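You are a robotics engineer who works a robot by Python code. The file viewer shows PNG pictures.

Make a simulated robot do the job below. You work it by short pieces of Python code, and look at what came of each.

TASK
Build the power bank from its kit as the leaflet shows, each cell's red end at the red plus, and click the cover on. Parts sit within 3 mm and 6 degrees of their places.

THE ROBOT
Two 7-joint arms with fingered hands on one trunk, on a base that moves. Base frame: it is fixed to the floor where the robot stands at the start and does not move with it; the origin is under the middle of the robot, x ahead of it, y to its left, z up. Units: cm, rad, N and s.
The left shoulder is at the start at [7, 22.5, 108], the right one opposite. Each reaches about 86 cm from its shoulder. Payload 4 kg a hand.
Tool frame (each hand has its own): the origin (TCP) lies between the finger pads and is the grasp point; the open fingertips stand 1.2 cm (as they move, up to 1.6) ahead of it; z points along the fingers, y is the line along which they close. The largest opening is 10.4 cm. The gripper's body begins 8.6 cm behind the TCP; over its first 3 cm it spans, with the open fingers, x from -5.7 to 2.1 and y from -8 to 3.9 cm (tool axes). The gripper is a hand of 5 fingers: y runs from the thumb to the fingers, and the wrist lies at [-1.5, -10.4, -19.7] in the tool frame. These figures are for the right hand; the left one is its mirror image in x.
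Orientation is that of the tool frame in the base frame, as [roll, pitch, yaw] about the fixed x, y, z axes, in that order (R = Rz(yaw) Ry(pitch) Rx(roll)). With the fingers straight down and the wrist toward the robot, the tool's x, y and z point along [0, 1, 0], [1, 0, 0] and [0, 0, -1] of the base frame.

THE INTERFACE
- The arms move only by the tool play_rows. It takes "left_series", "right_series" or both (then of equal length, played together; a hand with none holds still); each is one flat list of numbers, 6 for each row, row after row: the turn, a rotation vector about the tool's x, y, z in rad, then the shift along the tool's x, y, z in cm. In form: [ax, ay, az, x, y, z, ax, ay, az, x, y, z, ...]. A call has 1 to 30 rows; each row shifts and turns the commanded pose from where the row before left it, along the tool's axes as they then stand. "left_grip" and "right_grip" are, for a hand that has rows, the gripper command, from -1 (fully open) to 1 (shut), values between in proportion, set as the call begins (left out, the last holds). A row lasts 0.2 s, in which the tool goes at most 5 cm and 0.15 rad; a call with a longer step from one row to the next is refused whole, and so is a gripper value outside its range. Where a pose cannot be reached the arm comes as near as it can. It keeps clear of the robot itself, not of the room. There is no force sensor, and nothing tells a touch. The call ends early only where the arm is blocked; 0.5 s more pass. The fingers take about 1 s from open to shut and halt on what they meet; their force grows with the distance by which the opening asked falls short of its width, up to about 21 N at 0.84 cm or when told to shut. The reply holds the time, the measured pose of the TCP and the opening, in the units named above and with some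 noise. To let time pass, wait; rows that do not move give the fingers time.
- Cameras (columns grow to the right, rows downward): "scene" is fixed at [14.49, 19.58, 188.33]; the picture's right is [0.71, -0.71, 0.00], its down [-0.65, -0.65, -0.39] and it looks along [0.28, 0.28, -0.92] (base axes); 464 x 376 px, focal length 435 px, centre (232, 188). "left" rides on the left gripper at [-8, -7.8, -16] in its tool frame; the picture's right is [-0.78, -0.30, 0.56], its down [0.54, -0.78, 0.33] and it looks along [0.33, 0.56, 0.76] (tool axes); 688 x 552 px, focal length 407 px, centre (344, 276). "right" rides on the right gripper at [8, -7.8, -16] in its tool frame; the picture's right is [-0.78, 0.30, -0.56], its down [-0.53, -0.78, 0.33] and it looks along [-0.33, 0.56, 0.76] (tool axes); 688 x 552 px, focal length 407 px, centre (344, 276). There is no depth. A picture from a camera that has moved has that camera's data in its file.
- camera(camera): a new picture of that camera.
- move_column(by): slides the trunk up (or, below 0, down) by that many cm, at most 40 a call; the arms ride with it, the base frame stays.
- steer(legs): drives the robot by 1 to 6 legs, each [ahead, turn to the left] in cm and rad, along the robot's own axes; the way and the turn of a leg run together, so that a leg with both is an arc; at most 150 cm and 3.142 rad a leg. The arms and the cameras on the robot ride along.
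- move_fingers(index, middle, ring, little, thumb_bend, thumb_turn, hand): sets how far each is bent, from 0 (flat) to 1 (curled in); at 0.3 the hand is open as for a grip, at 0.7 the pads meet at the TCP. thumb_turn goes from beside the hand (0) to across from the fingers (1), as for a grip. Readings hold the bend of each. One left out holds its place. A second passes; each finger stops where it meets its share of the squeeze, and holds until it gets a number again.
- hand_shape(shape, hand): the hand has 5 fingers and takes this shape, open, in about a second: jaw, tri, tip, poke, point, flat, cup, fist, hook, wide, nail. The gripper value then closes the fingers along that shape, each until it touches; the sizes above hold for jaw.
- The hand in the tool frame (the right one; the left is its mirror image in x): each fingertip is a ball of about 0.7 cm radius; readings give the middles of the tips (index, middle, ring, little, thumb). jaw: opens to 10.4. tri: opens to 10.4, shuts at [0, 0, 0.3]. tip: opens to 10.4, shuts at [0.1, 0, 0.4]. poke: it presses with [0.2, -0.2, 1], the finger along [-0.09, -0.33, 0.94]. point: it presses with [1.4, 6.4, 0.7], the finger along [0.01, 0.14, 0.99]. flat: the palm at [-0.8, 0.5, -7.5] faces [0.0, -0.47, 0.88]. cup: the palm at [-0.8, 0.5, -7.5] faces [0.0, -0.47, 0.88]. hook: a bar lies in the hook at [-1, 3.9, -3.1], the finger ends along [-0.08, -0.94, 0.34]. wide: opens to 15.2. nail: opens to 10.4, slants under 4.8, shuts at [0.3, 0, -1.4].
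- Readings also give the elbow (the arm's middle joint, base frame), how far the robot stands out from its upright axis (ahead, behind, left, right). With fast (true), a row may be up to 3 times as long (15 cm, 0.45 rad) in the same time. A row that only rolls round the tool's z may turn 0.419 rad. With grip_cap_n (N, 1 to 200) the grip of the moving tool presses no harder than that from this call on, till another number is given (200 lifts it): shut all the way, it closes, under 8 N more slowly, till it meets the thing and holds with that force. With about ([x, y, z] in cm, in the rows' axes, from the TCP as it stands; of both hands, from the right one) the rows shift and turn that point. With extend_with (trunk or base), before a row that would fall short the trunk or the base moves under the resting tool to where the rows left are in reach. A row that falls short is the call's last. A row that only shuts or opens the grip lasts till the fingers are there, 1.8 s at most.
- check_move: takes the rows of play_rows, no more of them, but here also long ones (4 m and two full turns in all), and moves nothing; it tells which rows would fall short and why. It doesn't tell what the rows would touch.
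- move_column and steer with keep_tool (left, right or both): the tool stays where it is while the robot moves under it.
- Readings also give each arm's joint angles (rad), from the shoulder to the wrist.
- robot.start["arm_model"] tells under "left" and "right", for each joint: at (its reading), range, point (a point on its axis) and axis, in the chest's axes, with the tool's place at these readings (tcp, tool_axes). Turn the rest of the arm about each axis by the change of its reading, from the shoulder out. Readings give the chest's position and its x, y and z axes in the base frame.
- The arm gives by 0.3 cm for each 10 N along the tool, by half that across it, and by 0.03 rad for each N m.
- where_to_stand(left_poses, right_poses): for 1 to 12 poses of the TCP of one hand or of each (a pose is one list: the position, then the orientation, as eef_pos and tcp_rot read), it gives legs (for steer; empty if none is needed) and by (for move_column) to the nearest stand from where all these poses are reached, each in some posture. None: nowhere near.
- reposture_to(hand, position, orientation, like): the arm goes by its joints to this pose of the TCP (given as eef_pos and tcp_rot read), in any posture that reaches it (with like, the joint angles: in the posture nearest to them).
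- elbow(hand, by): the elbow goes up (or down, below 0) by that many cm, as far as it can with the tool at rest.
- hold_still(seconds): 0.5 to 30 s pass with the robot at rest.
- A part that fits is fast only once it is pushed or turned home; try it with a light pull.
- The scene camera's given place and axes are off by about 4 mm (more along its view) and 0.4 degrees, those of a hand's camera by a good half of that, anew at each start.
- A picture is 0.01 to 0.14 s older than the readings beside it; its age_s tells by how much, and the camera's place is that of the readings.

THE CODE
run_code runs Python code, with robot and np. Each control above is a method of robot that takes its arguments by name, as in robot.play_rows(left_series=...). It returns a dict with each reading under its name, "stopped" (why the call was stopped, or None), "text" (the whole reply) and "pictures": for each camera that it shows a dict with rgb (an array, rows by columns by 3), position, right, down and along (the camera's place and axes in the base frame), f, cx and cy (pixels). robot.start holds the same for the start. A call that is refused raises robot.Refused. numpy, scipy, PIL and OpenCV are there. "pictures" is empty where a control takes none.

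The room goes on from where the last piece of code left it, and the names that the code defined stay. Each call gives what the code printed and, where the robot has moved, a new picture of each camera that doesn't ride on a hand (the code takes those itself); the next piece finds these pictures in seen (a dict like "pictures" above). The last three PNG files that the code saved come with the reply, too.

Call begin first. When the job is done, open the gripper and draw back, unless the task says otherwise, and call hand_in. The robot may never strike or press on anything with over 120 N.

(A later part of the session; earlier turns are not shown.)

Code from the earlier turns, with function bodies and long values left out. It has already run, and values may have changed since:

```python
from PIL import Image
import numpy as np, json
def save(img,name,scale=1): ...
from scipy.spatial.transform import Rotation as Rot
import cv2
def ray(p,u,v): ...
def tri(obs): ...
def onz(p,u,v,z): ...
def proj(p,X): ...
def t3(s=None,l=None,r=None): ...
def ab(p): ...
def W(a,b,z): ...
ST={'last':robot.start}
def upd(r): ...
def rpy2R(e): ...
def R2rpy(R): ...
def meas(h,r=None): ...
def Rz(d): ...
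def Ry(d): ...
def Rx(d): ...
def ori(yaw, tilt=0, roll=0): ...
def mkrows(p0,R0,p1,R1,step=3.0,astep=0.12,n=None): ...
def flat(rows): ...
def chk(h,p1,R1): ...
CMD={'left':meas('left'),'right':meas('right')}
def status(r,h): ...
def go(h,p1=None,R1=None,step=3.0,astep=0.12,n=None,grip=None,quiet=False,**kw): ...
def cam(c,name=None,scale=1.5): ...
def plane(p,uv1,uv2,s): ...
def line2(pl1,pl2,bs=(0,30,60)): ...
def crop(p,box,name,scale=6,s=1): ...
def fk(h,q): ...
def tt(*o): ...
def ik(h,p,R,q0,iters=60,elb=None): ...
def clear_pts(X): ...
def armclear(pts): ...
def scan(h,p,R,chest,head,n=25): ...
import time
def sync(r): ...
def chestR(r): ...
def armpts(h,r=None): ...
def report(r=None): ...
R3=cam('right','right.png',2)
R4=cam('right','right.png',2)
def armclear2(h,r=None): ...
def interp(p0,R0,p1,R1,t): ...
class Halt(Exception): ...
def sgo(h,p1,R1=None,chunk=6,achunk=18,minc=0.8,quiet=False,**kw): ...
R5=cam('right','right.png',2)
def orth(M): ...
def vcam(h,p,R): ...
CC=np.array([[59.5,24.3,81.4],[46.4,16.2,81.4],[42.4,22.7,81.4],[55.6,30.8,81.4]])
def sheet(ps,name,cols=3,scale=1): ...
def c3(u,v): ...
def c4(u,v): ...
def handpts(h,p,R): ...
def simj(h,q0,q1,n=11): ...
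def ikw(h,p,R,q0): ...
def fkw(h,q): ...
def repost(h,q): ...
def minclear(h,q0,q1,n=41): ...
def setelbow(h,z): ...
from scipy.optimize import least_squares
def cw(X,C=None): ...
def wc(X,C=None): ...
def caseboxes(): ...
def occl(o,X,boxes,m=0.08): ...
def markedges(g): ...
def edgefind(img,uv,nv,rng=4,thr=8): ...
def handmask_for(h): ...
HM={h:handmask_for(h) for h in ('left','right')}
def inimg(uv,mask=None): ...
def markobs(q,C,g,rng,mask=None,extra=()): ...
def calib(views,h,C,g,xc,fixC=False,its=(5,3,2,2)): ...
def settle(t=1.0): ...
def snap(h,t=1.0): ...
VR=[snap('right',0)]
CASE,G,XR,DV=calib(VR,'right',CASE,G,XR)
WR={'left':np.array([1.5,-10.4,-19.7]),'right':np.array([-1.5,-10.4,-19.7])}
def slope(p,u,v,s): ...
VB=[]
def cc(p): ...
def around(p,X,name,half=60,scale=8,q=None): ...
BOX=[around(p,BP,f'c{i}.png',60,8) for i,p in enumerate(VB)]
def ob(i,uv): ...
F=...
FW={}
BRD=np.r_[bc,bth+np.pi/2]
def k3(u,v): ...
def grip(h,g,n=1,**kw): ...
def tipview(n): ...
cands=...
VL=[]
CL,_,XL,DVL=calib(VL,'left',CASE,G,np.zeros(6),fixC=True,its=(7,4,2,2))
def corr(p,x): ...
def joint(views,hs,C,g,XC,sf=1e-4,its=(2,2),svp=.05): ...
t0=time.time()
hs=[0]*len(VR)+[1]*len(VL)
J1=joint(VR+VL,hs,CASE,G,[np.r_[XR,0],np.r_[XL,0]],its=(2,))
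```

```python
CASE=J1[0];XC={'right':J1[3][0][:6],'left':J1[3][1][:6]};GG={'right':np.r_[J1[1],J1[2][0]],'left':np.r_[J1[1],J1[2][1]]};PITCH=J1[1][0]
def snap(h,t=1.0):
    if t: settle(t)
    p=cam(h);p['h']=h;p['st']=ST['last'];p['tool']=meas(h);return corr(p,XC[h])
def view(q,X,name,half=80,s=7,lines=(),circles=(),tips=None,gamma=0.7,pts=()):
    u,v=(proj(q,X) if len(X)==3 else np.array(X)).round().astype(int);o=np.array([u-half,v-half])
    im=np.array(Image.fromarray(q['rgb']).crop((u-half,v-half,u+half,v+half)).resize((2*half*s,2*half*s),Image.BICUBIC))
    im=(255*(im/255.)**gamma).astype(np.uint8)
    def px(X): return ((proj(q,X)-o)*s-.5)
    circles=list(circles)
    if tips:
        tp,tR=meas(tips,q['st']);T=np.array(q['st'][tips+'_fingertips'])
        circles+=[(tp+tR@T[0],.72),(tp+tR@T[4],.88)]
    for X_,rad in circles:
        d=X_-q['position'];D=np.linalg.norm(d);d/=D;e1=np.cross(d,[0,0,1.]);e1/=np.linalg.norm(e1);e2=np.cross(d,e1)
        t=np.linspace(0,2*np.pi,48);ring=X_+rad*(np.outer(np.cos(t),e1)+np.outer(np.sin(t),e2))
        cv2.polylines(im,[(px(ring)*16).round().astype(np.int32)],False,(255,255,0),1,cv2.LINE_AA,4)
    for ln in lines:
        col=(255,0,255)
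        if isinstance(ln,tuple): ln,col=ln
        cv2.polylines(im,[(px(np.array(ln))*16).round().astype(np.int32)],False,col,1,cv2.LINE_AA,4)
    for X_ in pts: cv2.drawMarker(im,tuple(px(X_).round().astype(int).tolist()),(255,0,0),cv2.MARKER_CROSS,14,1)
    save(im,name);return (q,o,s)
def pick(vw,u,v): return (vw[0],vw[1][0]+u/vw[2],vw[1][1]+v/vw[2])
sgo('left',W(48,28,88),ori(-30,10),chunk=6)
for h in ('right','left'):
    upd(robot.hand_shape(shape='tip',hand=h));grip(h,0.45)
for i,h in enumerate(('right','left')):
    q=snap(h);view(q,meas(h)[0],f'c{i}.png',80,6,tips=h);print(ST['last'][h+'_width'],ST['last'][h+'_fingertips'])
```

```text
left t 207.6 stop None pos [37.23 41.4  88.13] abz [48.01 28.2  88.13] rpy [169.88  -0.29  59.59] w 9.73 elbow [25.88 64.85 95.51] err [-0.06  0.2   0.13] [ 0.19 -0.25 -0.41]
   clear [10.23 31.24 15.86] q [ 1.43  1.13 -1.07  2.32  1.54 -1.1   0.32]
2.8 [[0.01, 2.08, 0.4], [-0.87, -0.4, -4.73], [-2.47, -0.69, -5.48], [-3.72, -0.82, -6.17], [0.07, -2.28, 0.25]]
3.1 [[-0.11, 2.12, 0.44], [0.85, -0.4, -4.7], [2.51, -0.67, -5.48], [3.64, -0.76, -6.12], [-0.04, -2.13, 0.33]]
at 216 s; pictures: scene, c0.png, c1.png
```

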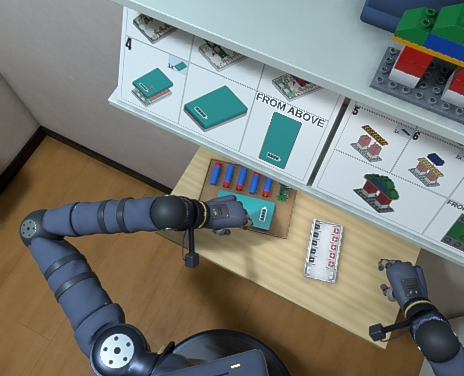

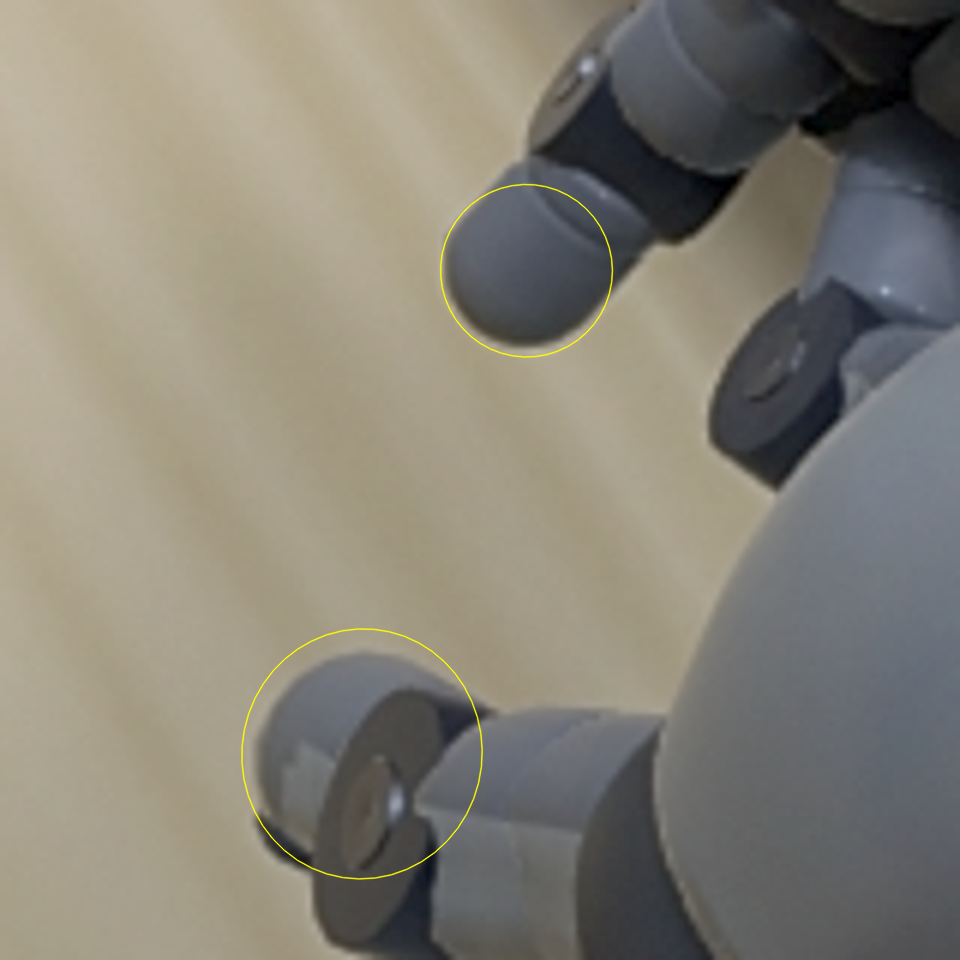

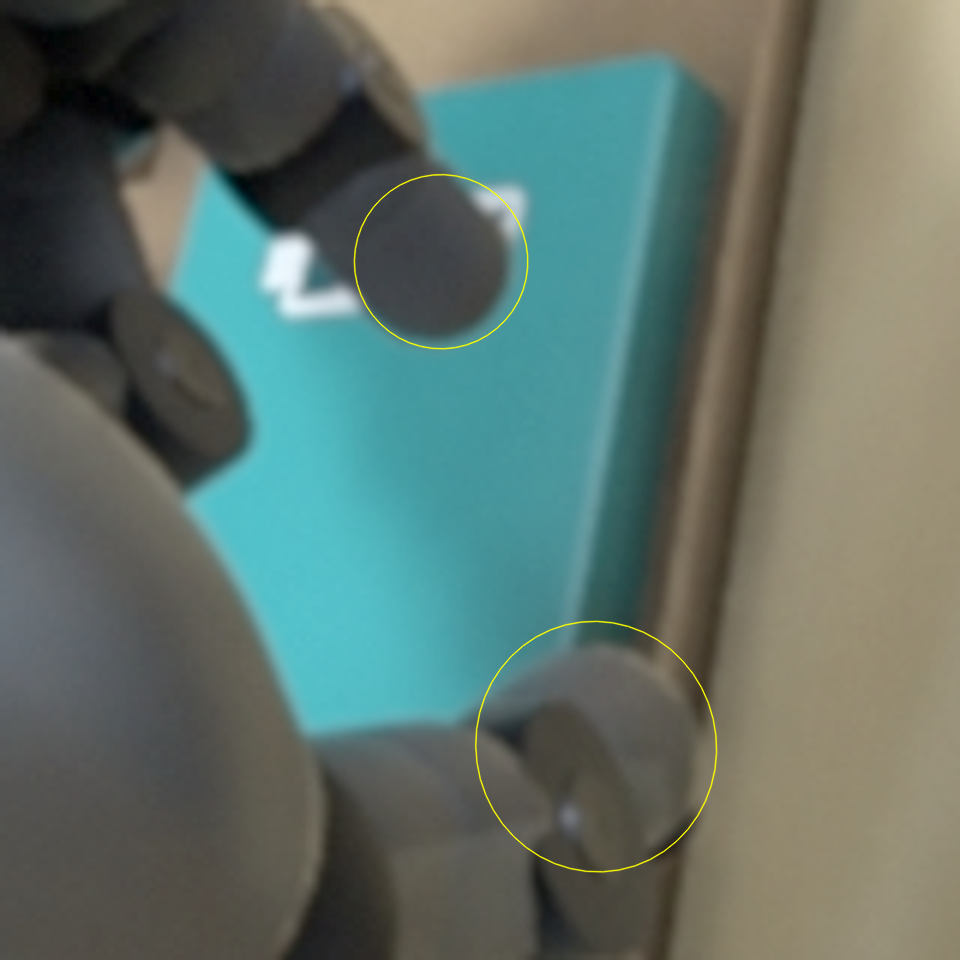

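```python
def fine(h,p,R,tol=0.04,atol=0.12,its=4,wait=0.6,verbose=True):
    # closed-loop trim on the measured pose
    for i in range(its):
        settle(wait);pm,Rm=meas(h)
        e=np.linalg.norm(p-pm);ea=np.degrees(Rot.from_matrix(Rm.T@R).magnitude())
        if e<tol and ea<atol: break
        CMD[h]=(pm,Rm);go(h,p,R,step=1.0,astep=.05,quiet=True)
    else:
        settle(wait);pm,Rm=meas(h)
    CMD[h]=(np.array(p,float),R)
    if verbose: print('fine',h,i,'err',pm-p,np.degrees(Rot.from_matrix(Rm@R.T).as_rotvec()))
for k,(p,uvs,s) in enumerate([(VR[6],[],1)]): pass
q=corr(R5,XC['right'])
print('table/wall edge',ab(onz(q,447/2,0,80.15)),ab(onz(q,880/2,393/2,80.15)))
q=corr(R3,XC['right']);print(ab(onz(q,685/2,0,80.15)),ab(onz(q,885/2,400/2,80.15)))
sgo('right',W(54,-6,83),ori(35),chunk=6);fine('right',W(54,-6,82),ori(35))
log=[]
for z in np.arange(81.7,80.75,-0.1):
    go('right',W(54,-6,z),quiet=True);r=settle(.5);T=np.array(r['right_fingertips'])
    print(round(z,2),r['right_eef_pos'][2],T[0],T[4],'low',round(r['right_eef_pos'][2]-T[0][2],2),round(r['right_eef_pos'][2]-T[4][2],2))
    if r['right_eef_pos'][2]-z>0.25: break
go('right',W(54,-6,84));
```

```text
table/wall edge [74.71 12.15 80.15] [74.91 -9.13 80.15]
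[74.47 47.25 80.15] [74.21 22.26 80.15]
right t 217.3 stop None pos [53.32 10.41 83.03] abz [53.97 -6.2  83.03] rpy [-179.85    0.23  125.13] w 2.8 elbow [ 32.83 -37.88  93.42] err [ 0.03 -0.2   0.03] [-0.27 -0.01  0.13]
   clear [ 7.56 26.71 13.76] q [ 1.3   1.14 -1.03  2.32  1.18 -1.46  0.89]
fine right 3 err [-0.01  0.1  -0.04] [-0.07  0.2   0.13]
81.7 81.75 [0.01 2.08 0.4 ] [ 0.07 -2.28  0.25] low 81.35 81.5
81.6 81.56 [0.01 2.08 0.4 ] [ 0.07 -2.28  0.25] low 81.16 81.31
81.5 81.4 [0.01 2.08 0.4 ] [ 0.07 -2.28  0.25] low 81.0 81.15
81.4 81.4 [0.01 2.08 0.4 ] [ 0.07 -2.28  0.25] low 81.0 81.15
81.3 81.39 [0.01 2.08 0.4 ] [ 0.07 -2.28  0.25] low 80.99 81.14
81.2 81.21 [0.01 2.08 0.4 ] [ 0.07 -2.28  0.25] low 80.81 80.96
81.1 81.21 [0.01 2.08 0.4 ] [ 0.   -2.19  0.29] low 80.81 80.92
81.0 81.21 [0.01 2.08 0.4 ] [-0.01 -2.17  0.3 ] low 80.81 80.91
80.9 81.19 [-0.07  2.1   0.37] [-0.06 -2.29  0.28] low 80.82 80.91
right t 232.5 stop None pos [53.4  10.68 83.86] abz [54.13 -5.97 83.86] rpy [-179.85   -0.17  124.9 ] w 3.01 elbow [ 33.41 -37.58  93.35] err [ 0.11  0.07 -0.14] [ 0.06  0.22 -0.09]
at 232 s; pictures: scene
```

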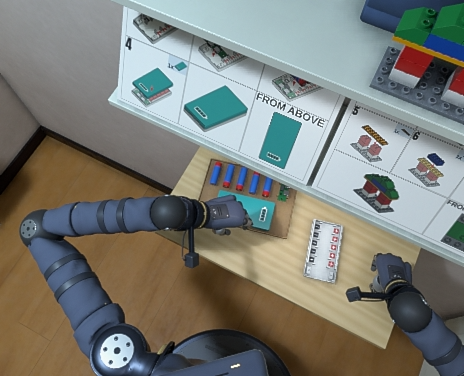

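```python
def clear_pts(X):
    x=ab(X);a,b,z=x[...,0],x[...,1],x[...,2]
    def box(a0,a1,b0,b1,z0,z1):
        return np.sqrt(np.maximum(np.maximum(a0-a,a-a1),0)**2+np.maximum(np.maximum(b0-b,b-b1),0)**2+np.maximum(np.maximum(z0-z,z-z1),0)**2)
    return np.stack([box(53.3,80,-32,62,110.4,146),box(74.3,90,-100,200,0,300),box(40.5,80,-16,50,70,82)],-1)
sgo('left',W(42,44,92),ori(-20,15),chunk=6)
sgo('right',W(58,6,85),ori(70,0,-5),chunk=5,minc=0.3)
BY=np.degrees(BRD[3]);print(BY)
sgo('right',W(63,16,84.5),ori(BY,0,-10),chunk=4,achunk=12,minc=0.3)
q=snap('right');VB2=[q];save(q['rgb'],'right.png',2)
```

```text
left t 234.9 stop None pos [26.85 54.85 92.03] abz [42.18 44.16 92.03] rpy [164.95  -0.11  69.96] w 3.11 elbow [ 4.3  66.94 98.27] err [0.12 0.21 0.03] [ 0.09 -0.08 -0.04]
   clear [18.42 39.32 24.38] q [ 1.42  1.79 -0.96  2.3   2.07 -0.99 -0.18]
right t 237.4 stop None pos [53.43 23.17 84.99] abz [57.93  5.93 84.99] rpy [-179.62    4.98  160.14] w 3.01 elbow [ 42.24 -29.4   92.56] err [-0.04 -0.09 -0.01] [-0.35  0.14  0.11]
   clear [ 2.04 18.69 10.05] q [ 1.4   0.75 -1.08  2.01  1.31 -1.39  0.33]
120.87223264366314
right t 241.6 stop None pos [55.41 34.41 84.24] abz [63.22 16.04 84.24] rpy [-179.79    9.51 -149.2 ] w 3.01 elbow [ 47.44 -18.16  92.2 ] err [ 0.2   0.11 -0.26] [-0.42  0.32 -0.11]
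   clear [2.52 6.67 5.38] q [ 1.42  0.38 -1.07  1.42  1.68 -1.4  -0.78]
at 243 s; pictures: scene, right.png
```

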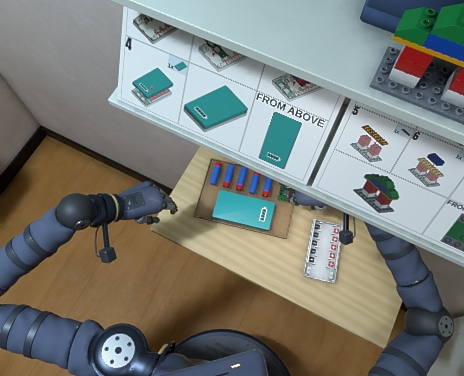

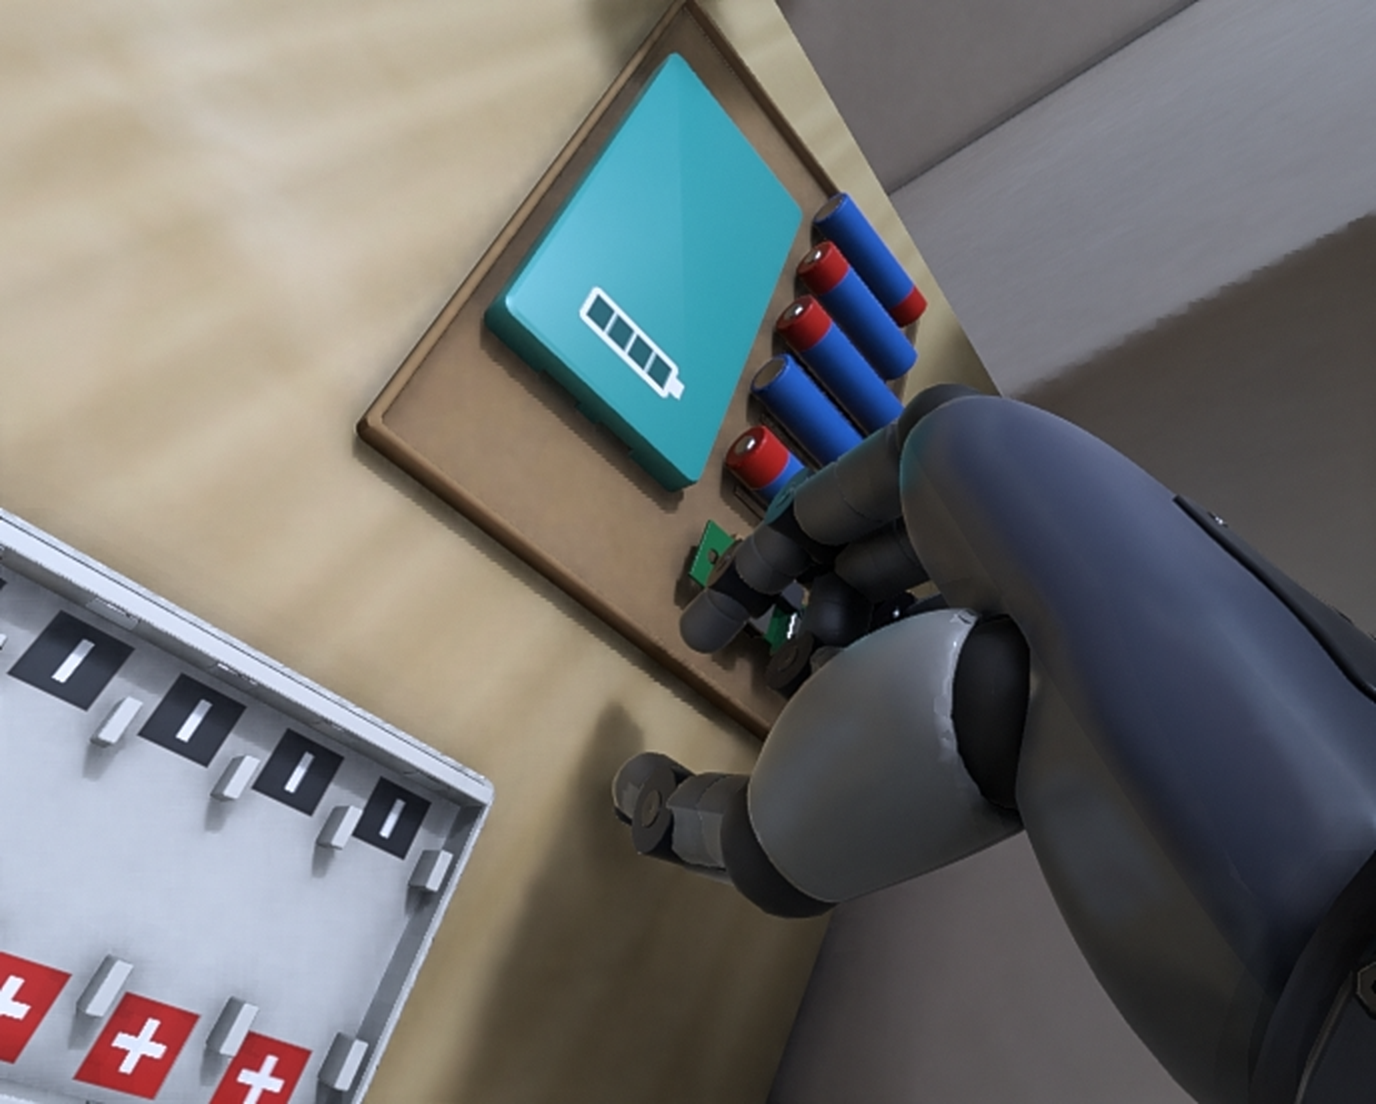

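```python
VBc=[corr(p,XC['right']) for p in VB];R3c=corr(R3,XC['right']);R4c=corr(R4,XC['right'])
q=VB2[0]
near={1:((495,58),(830,209)),2:((548,131),(816,257)),3:((599,205),(795,312)),4:((651,280),(770,372)),5:((701,347),(746,446))}
CN={}
for k,(a,b) in near.items():
    x,e=tri([(R3c,a[0]/2,a[1]/2),(q,b[0]/2,b[1]/2)]);CN[k]=x;print(k,ab(x),wc(x,BRD),e)
sheet(VBc,'sheet.png',3,0.8)
```

```text
1 [58.4  40.61 81.4 ] [18.82  3.21  0.09] [0.04, 0.04]
2 [59.28 37.17 81.47] [15.27  3.14  0.15] [0.09, 0.09]
3 [60.1  33.67 81.42] [11.67  3.14  0.1 ] [0.08, 0.08]
4 [60.77 29.93 81.54] [7.88 3.35 0.23] [0.07, 0.07]
5 [61.79 26.63 81.43] [4.43 3.11 0.11] [0.04, 0.04]
at 243 s; pictures: sheet.png
```

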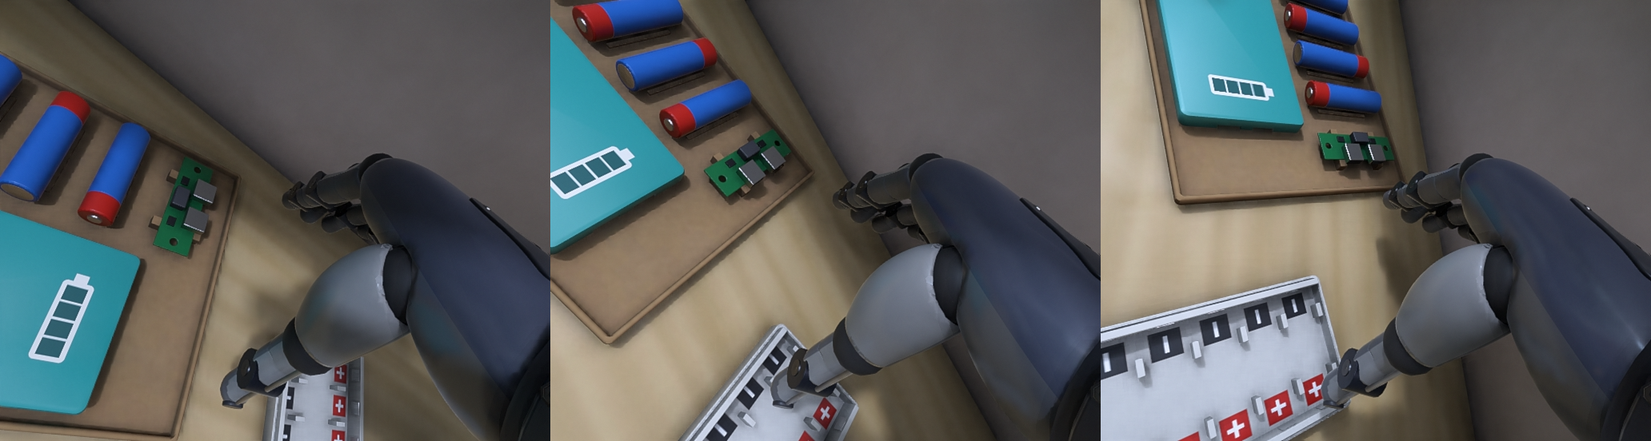

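```python
def ob(i,uv): return (VBc[i],BOX[i][0]+uv[0]/8,BOX[i][1]+uv[1]/8)
for k in ('holeN','holeF'): FW[k]=tri([ob(i,uv) for i,uv in enumerate(F[k]) if uv])[0]
bc=(FW['holeN']+FW['holeF'])/2;d=FW['holeF']-FW['holeN'];BRD=np.r_[bc,np.arctan2(d[1],d[0])+np.pi/2];print(BRD,np.degrees(BRD[3]))
def rect(x0,x1,y0,y1,z): return np.array([[x0,y0,z],[x1,y0,z],[x1,y1,z],[x0,y1,z],[x0,y0,z]],float)
def circ(x,y,z,r): t=np.linspace(0,2*np.pi,25);return np.c_[x+r*np.cos(t),y+r*np.sin(t),np.full(25,z)]
BOARD=[rect(-1.1,1.1,-3.36,3.36,0),circ(0,2.8,0,.26),circ(0,-2.8,0,.26),rect(-1.49,-.1,.46,1.75,.63),rect(-1.49,-.1,-1.75,-.46,.63),rect(.15,.97,-.65,.65,.61)]
grip('right',0.35)
RG=ori(np.degrees(BRD[3]),0,-10);MID=np.array([0.03,-0.05,0.34])
PG=cw([-0.25,0,0.66],BRD)-RG@MID
print(ab(PG),ab(PG+RG@WR['right']))
sgo('right',PG+[0,0,2.2],RG,chunk=3,minc=0.3);fine('right',PG+[0,0,1.5],RG)
q=snap('right',0);print(ST['last']['right_fingertips'],armclear2('right'))
v0=view(q,BRD[:3],'c0.png',90,6,lines=[cw(l,BRD) for l in BOARD],tips='right')
```

```text
[55.78 41.84 81.29  2.11] 120.94756169336652
[65.84 22.82 82.29] [ 66.35  12.25 101.95]
right t 245.4 stop None pos [55.91 41.76 84.23] abz [65.92 22.9  84.23] rpy [-179.74    9.74 -149.37] w 3.49 elbow [ 48.49 -10.84  93.54] err [ 0.05  0.1  -0.26] [-0.36  0.09 -0.36]
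   clear [2.41 3.86 6.58] q [ 1.47  0.15 -1.1   1.13  1.63 -1.38 -0.85]
fine right 3 err [ 0.08 -0.06  0.05] [-0.47 -0.05  0.35]
[[0.05, 2.37, 0.39], [-0.87, -0.4, -4.73], [-2.47, -0.69, -5.48], [-3.72, -0.82, -6.17], [0.05, -2.53, 0.23]] [2.91 3.93 6.44]
at 251 s; pictures: scene, c0.png
```

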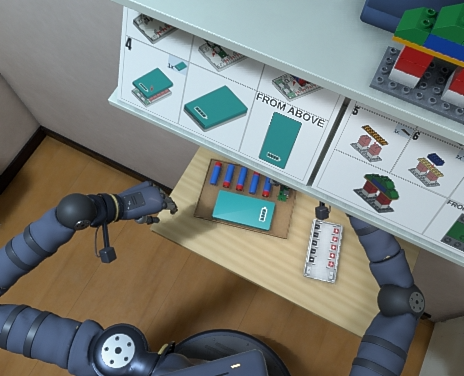

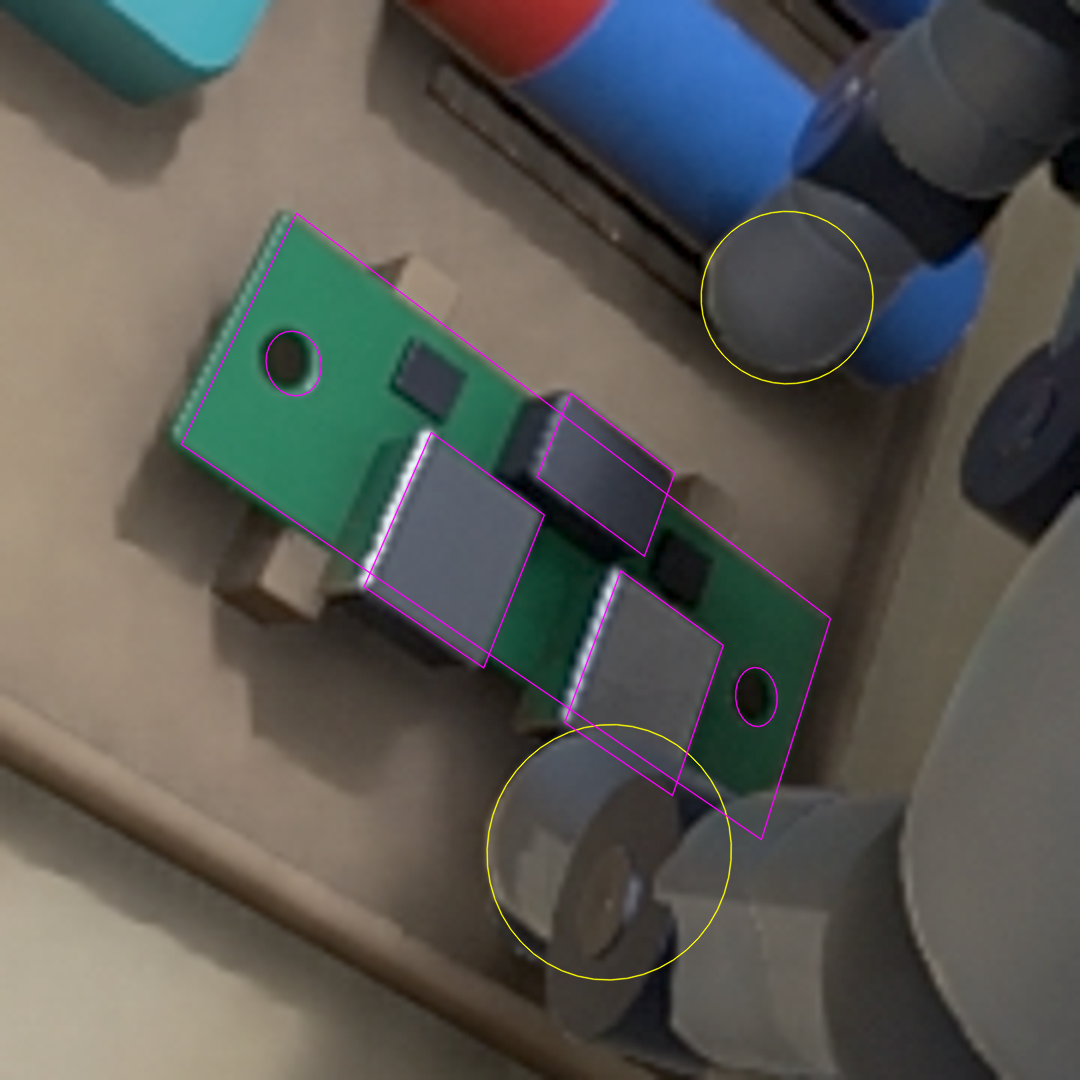

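```python
def tipsw(h,r=None):
    r=r or ST['last'];p,R=meas(h,r);return p+np.array(r[h+'_fingertips'])[[0,4]]@R.T
def fine(h,p,R,tol=0.06,atol=0.45,its=5,wait=0.5,verbose=True,gain=0.8):
    p=np.array(p,float)
    if np.linalg.norm(CMD[h][0]-p)>1e-6 or np.abs(CMD[h][1]-R).max()>1e-6: go(h,p,R,step=0.6,astep=.05,quiet=True)
    for i in range(its+1):
        settle(wait);pm,Rm=meas(h)
        e=p-pm;rv=Rot.from_matrix(R@Rm.T).as_rotvec()
        if (np.abs(e).max()<tol and np.degrees(np.linalg.norm(rv))<atol) or i==its: break
        if np.degrees(np.linalg.norm(rv))<atol*.7: rv=rv*0
        CMD[h]=(p-gain*e,Rot.from_rotvec(-gain*rv).as_matrix()@R);go(h,p,R,step=0.6,astep=.05,quiet=True)
    CMD[h]=(p,R)
    if verbose: print('fine',h,i,'err',pm-p,np.degrees(Rot.from_matrix(Rm@R.T).as_rotvec()))
fine('right',PG,RG)
q=snap('right',0);print(wc(tipsw('right'),BRD))
v0=view(q,BRD[:3],'c0.png',90,6,lines=[cw(l,BRD) for l in BOARD],tips='right')
```

```text
fine right 3 err [-0.   -0.01  0.04] [-0.2   0.05  0.  ]
[[ 2.16  0.02  0.64]
 [-2.73  0.04  0.81]]
at 256 s; pictures: scene, c0.png
```

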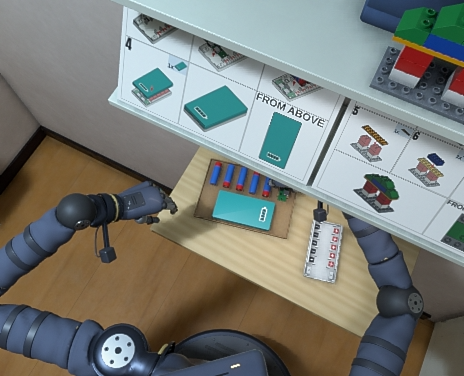

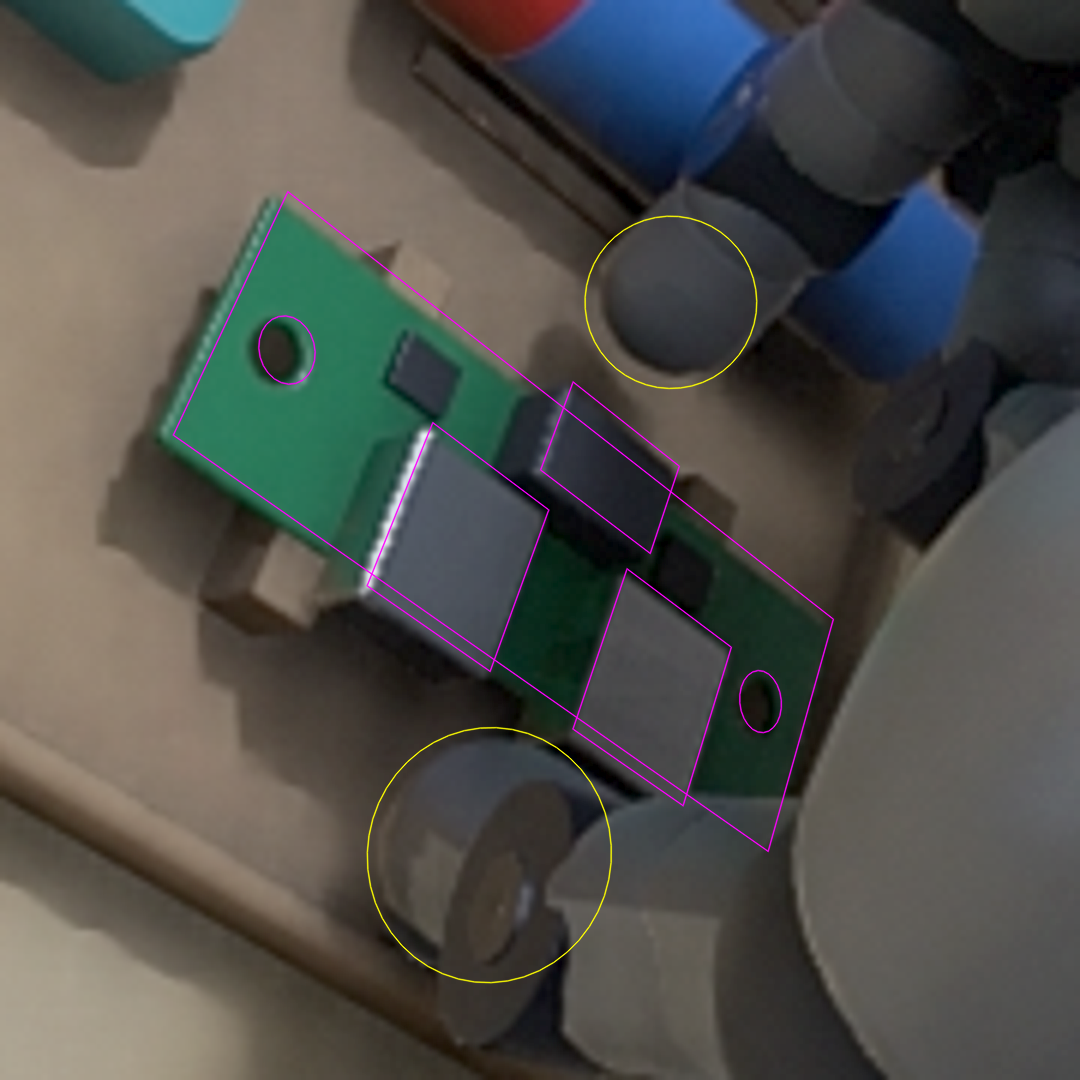

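```python
fine('right',PG-[0,0,0.08],RG);print(wc(tipsw('right'),BRD))
r=grip('right',1,grip_cap_n=6);r=settle(1.0)
print(r['right_width'],r['right_fingertips'],wc(tipsw('right'),BRD))
q=snap('right',0)
v0=view(q,BRD[:3],'c0.png',90,6,lines=[cw(l,BRD) for l in BOARD],tips='right')
```

```text
fine right 4 err [ 0.02  0.03 -0.03] [-0.2   0.05  0.  ]
[[ 2.19 -0.02  0.49]
 [-2.71  0.01  0.66]]
2.09 [[0.01, 1.73, 0.36], [-0.76, -0.28, -5.92], [-2.5, -0.61, -6.5], [-3.65, -0.61, -6.99], [0.08, -1.6, 0.27]] [[ 1.55 -0.06  0.53]
 [-1.78  0.03  0.62]]
at 263 s; pictures: scene, c0.png
```

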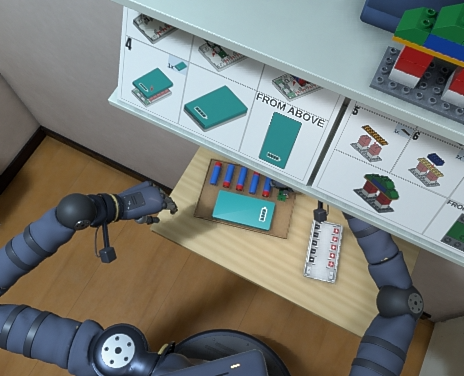

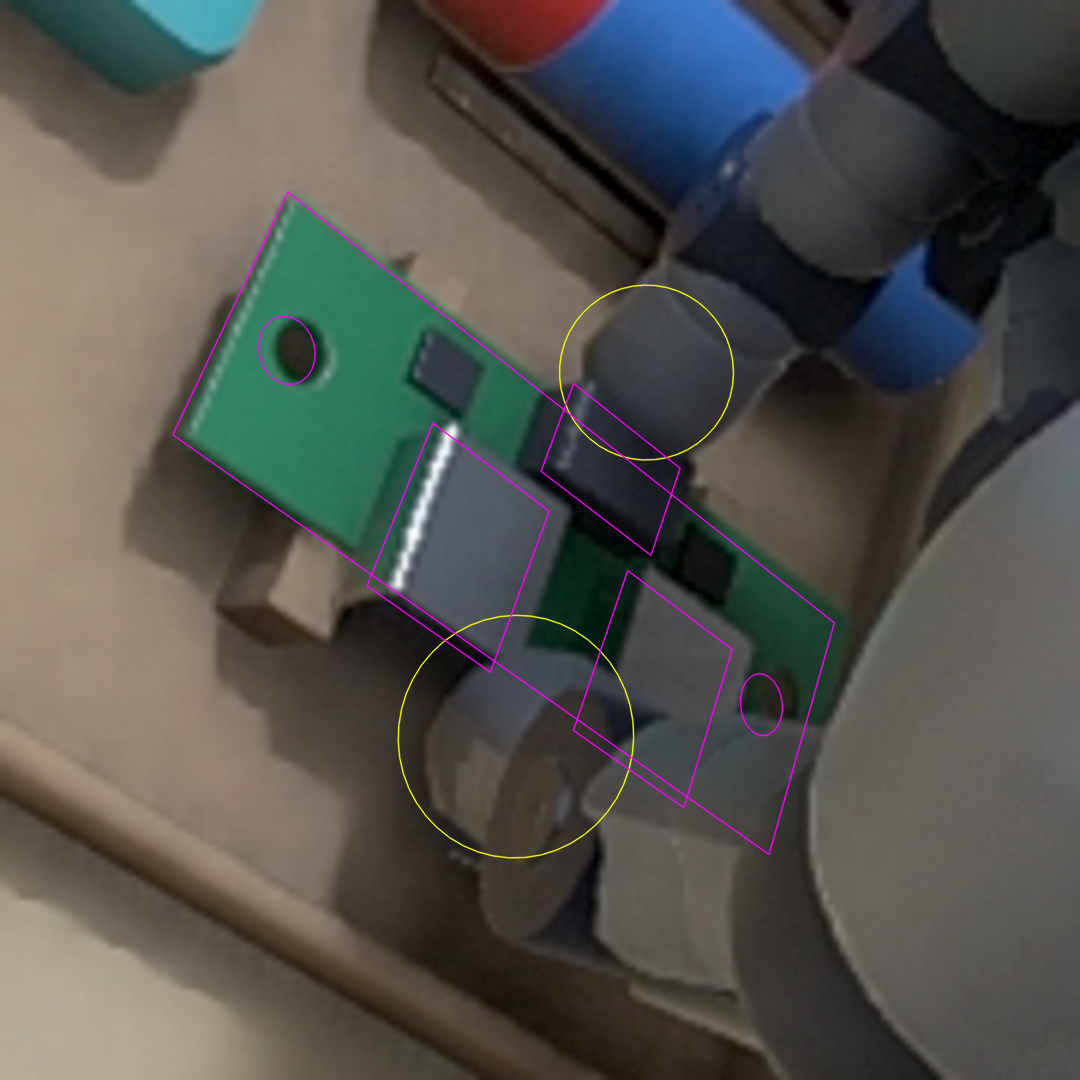

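```python
go('right',CMD['right'][0]+[0,0,2.0],step=0.5)
q=snap('right');r=ST['last'];print(r['right_width'],r['right_fingertips'])
B2=BRD+[0,0,2,0]
v0=view(q,B2[:3],'c0.png',90,6,lines=[cw(l,B2) for l in BOARD],tips='right');QH=q
```

```text
right t 264.3 stop None pos [55.92 41.73 84.19] abz [65.92 22.87 84.19] rpy [-179.85    9.85 -149.14] w 2.09 elbow [ 48.7  -11.02  93.53] err [ 0.06  0.07 -0.02] [-0.2   0.05 -0.11]
2.09 [[0.01, 1.73, 0.36], [-0.76, -0.28, -5.92], [-2.47, -0.49, -6.55], [-3.72, -0.55, -7.05], [0.08, -1.6, 0.27]]
at 265 s; pictures: scene, c0.png
```

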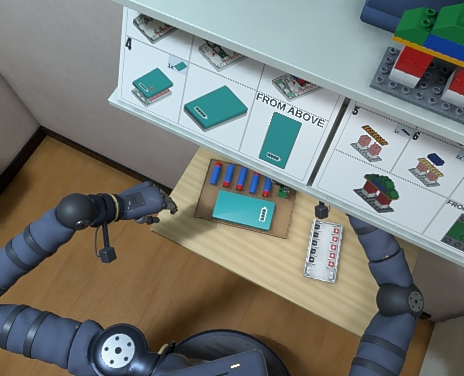

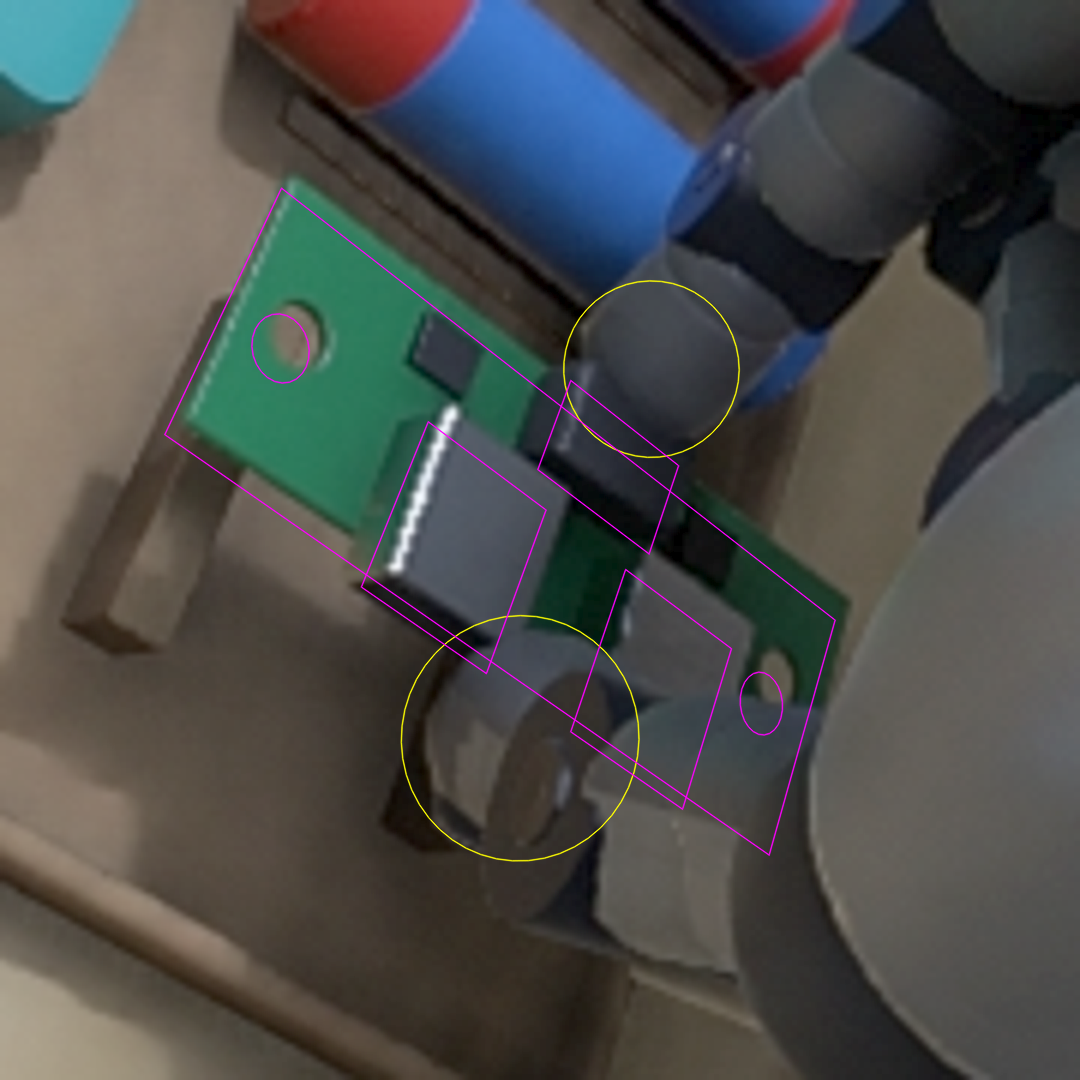

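```python
CY=np.degrees(CASE[3]);RP=ori(CY,0,-10)
PP=cw([-7.37-0.12,0,0.67+0.6])-RP@MID;print(ab(PP))
sgo('right',W(58,13,84.3),ori(85,0,-10),chunk=5,step=1.5,astep=.08,minc=0.3)
sgo('right',PP+[0,0,2.5],RP,chunk=5,step=1.5,astep=.08,minc=0.3)
fine('right',PP+[0,0,2.5],RP,its=2)
q=snap('right',0);save(q['rgb'],'right.png',2);QH=q;print(ST['last']['right_width'])
```

```text
[49.73  5.64 81.96]
right t 268.4 stop None pos [51.41 29.97 84.35] abz [58.07 13.02 84.35] rpy [179.74   9.91 175.04] w 2.09 elbow [ 45.18 -24.33  93.22] err [0.06 0.04 0.05] [0.27 0.06 0.08]
   clear [ 2.67 18.16  8.05] q [ 1.44  0.58 -1.16  1.92  1.3  -1.31  0.15]
right t 272.4 stop None pos [45.8  20.56 84.52] abz [49.87  5.75 84.52] rpy [179.91   9.91 121.98] w 2.09 elbow [ 44.93 -25.34  99.61] err [0.11 0.15 0.06] [ 0.12 -0.03  0.27]
   clear [ 8.82 24.53 12.79] q [ 1.67  0.62 -1.36  2.33  1.14 -1.81  1.38]
fine right 2 err [-0.03 -0.1   0.13] [ 0.08 -0.19 -0.23]
2.09
at 276 s; pictures: scene, right.png
```

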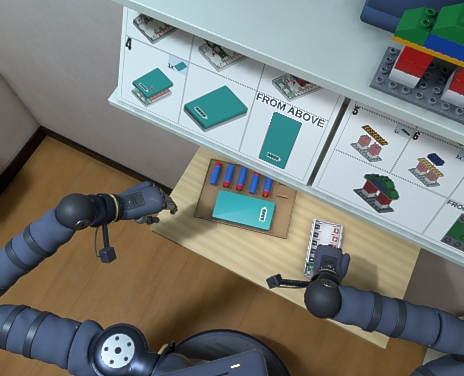

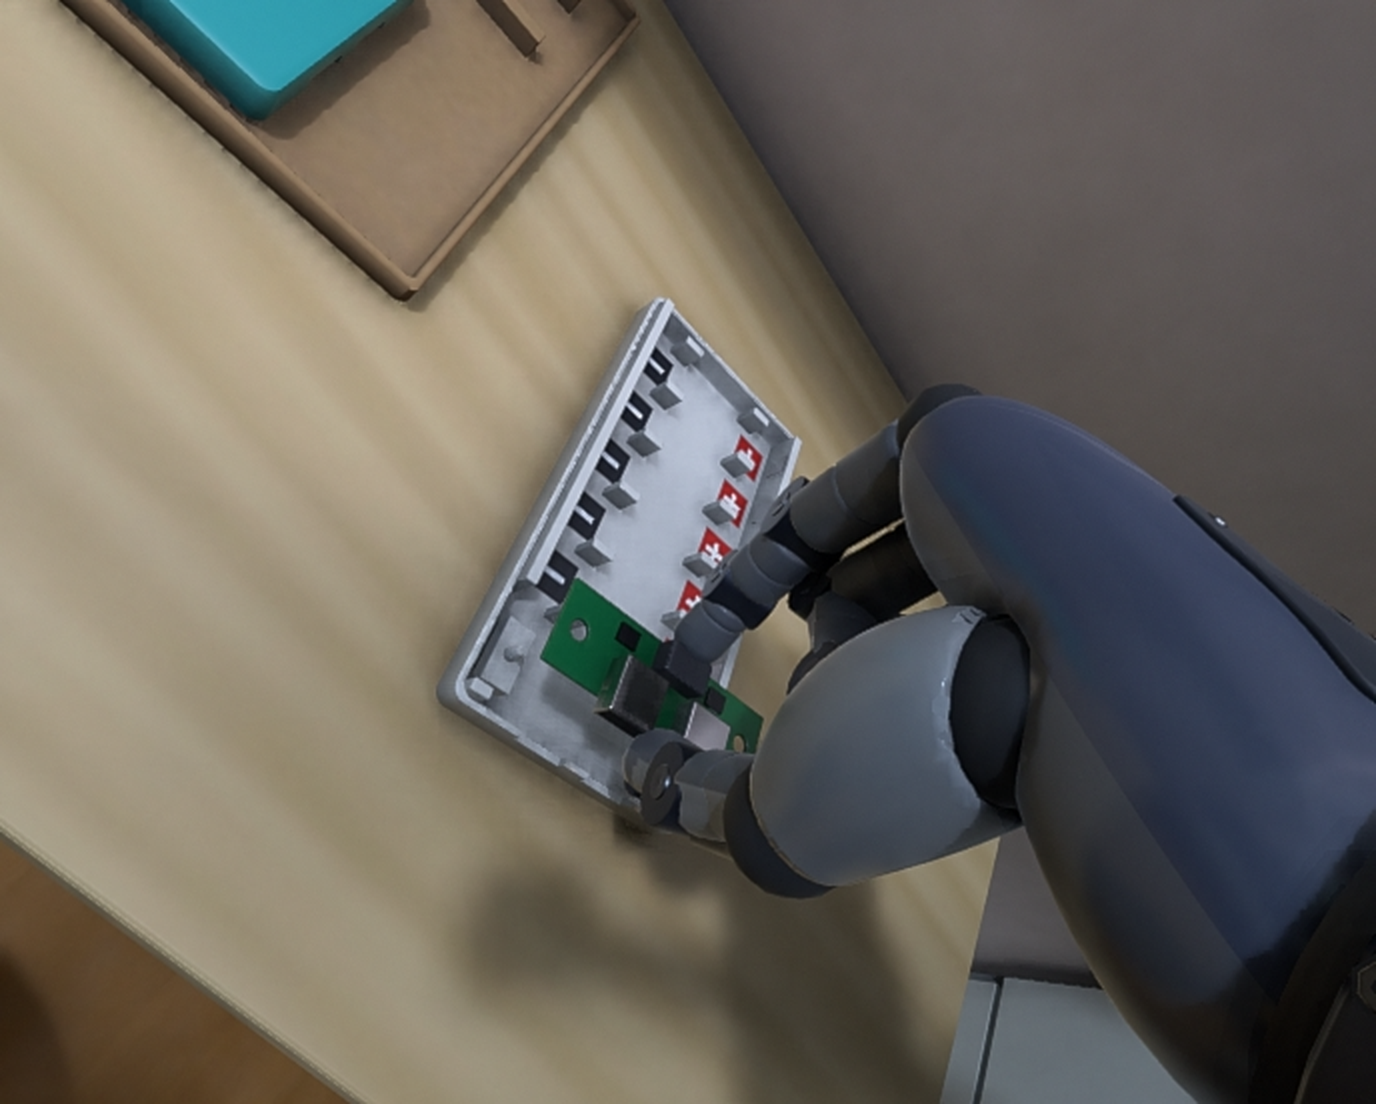

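```python
tp,tR=meas('right')
v0=view(QH,tp+[0,0,-1],'c0.png',70,8,tips='right')
for a,b,z,y,t in [(55,24,87,-55,25),(57,22,87,-65,25),(58,22,88,-75,30),(60,20,87,-80,20)]:
    R=ori(y,t);p=W(a,b,z);vc=vcam('left',p,R)
    q_,e=ikw('left',p,R,[1.47,0.67,-1.22,2.,1.42,-1.11,0.27])
    print((a,b,z,y,t),proj(vc,tp).round(),ab(vc['position']),np.linalg.norm(vc['position']-tp).round(1),ab(p+R@WR['left']),q_,e<1e-3)
print(ab(QH['position']))
```

```text
(55, 24, 87, -55, 25) [475. 146.] [43.23 34.81 98.2 ] 32.9 [ 51.12  41.39 100.46] [ 1.25  0.94 -1.02  1.93  1.96 -0.91 -0.5 ] True
(57, 22, 87, -65, 25) [463. 159.] [47.29 34.69 98.2 ] 32.2 [ 56.2   39.8  100.46] [ 1.26  0.78 -1.01  1.73  2.07 -1.07 -0.71] True
(58, 22, 88, -75, 30) [455. 193.] [50.68 37.1  97.96] 34.3 [60.35 40.77 99.86] [ 1.25  0.69 -0.96  1.54  2.23 -1.23 -0.95] True
(60, 20, 87, -80, 20) [439. 152.] [53.76 33.75 99.37] 32.1 [ 63.67  36.17 101.95] [ 1.37  0.54 -1.05  1.38  2.14 -1.37 -0.96] True
[39.4  14.04 98.32]
at 276 s; pictures: c0.png
```

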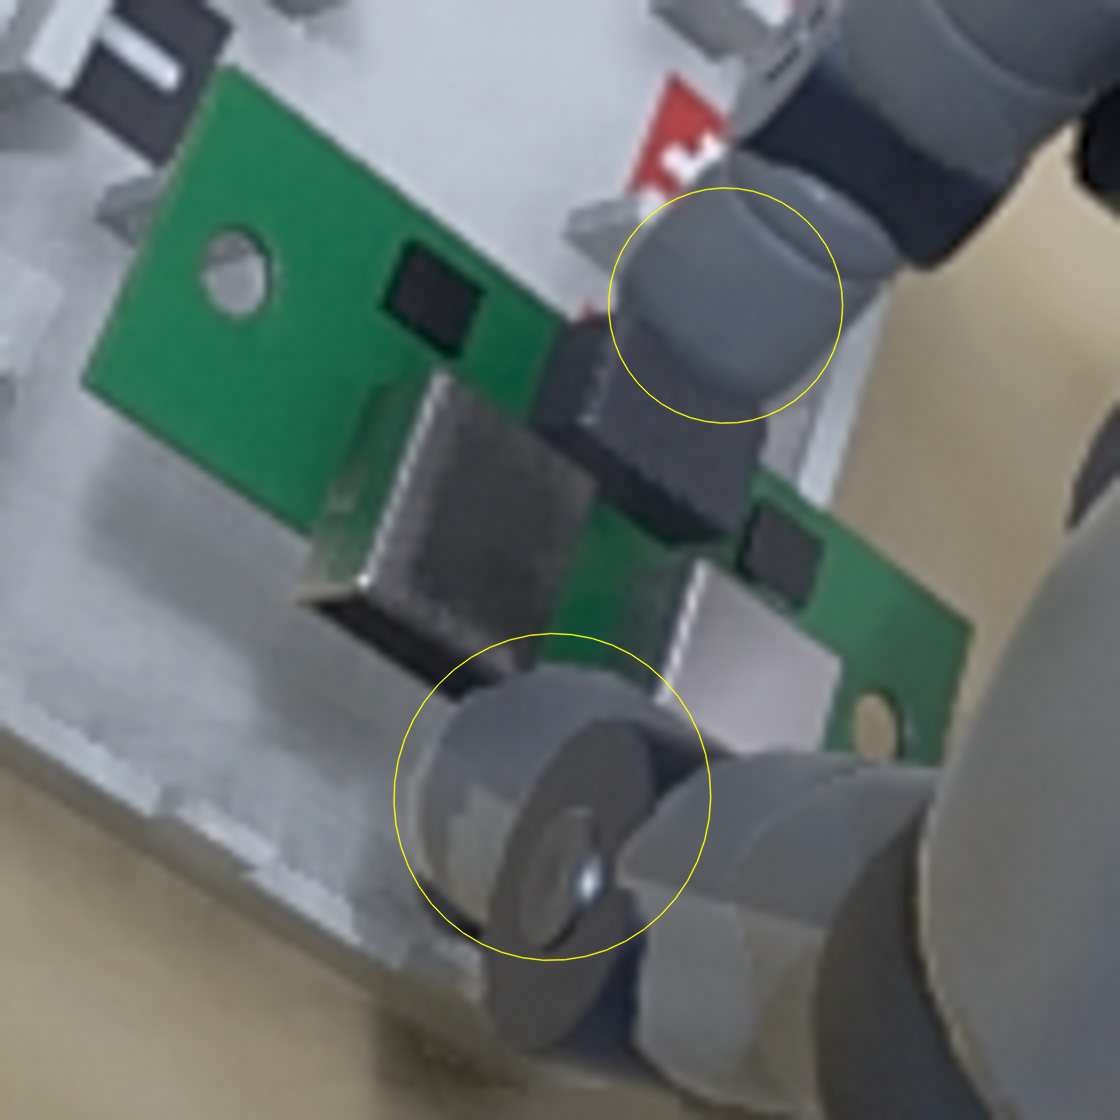

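```python
sgo('left',W(48,30,89),ori(-35,20),chunk=5)
sgo('left',W(52,19,87.5),ori(-60,25),chunk=5)
QL=snap('left');QH=snap('right',0);tp,tR=meas('right')
v1=view(QL,tp+[0,0,-2],'c1.png',70,8,tips='right')
v0=view(QH,tp+[0,0,-1],'c0.png',70,8,tips='right')
```

```text
left t 279.2 stop None pos [36.74 43.19 88.96] abz [48.08 30.06 88.96] rpy [160.03   0.    54.77] w 3.11 elbow [20.51 66.77 94.61] err [ 0.06  0.08 -0.04] [ 0.02  0.02 -0.23]
   clear [11.58 31.15 16.14] q [ 1.32  1.3  -0.99  2.31  1.73 -0.87  0.02]
left t 281.8 stop None pos [43.9  33.81 87.26] abz [52.07 18.95 87.26] rpy [155.04  -0.06  30.08] w 3.11 elbow [32.43 60.49 90.23] err [ 0.08 -0.02 -0.24] [ 0.07 -0.03  0.08]
   clear [ 6.39 20.81  7.77] q [ 1.27  0.86 -1.04  2.01  1.9  -0.9  -0.41]
at 283 s; pictures: scene, c1.png, c0.png
```

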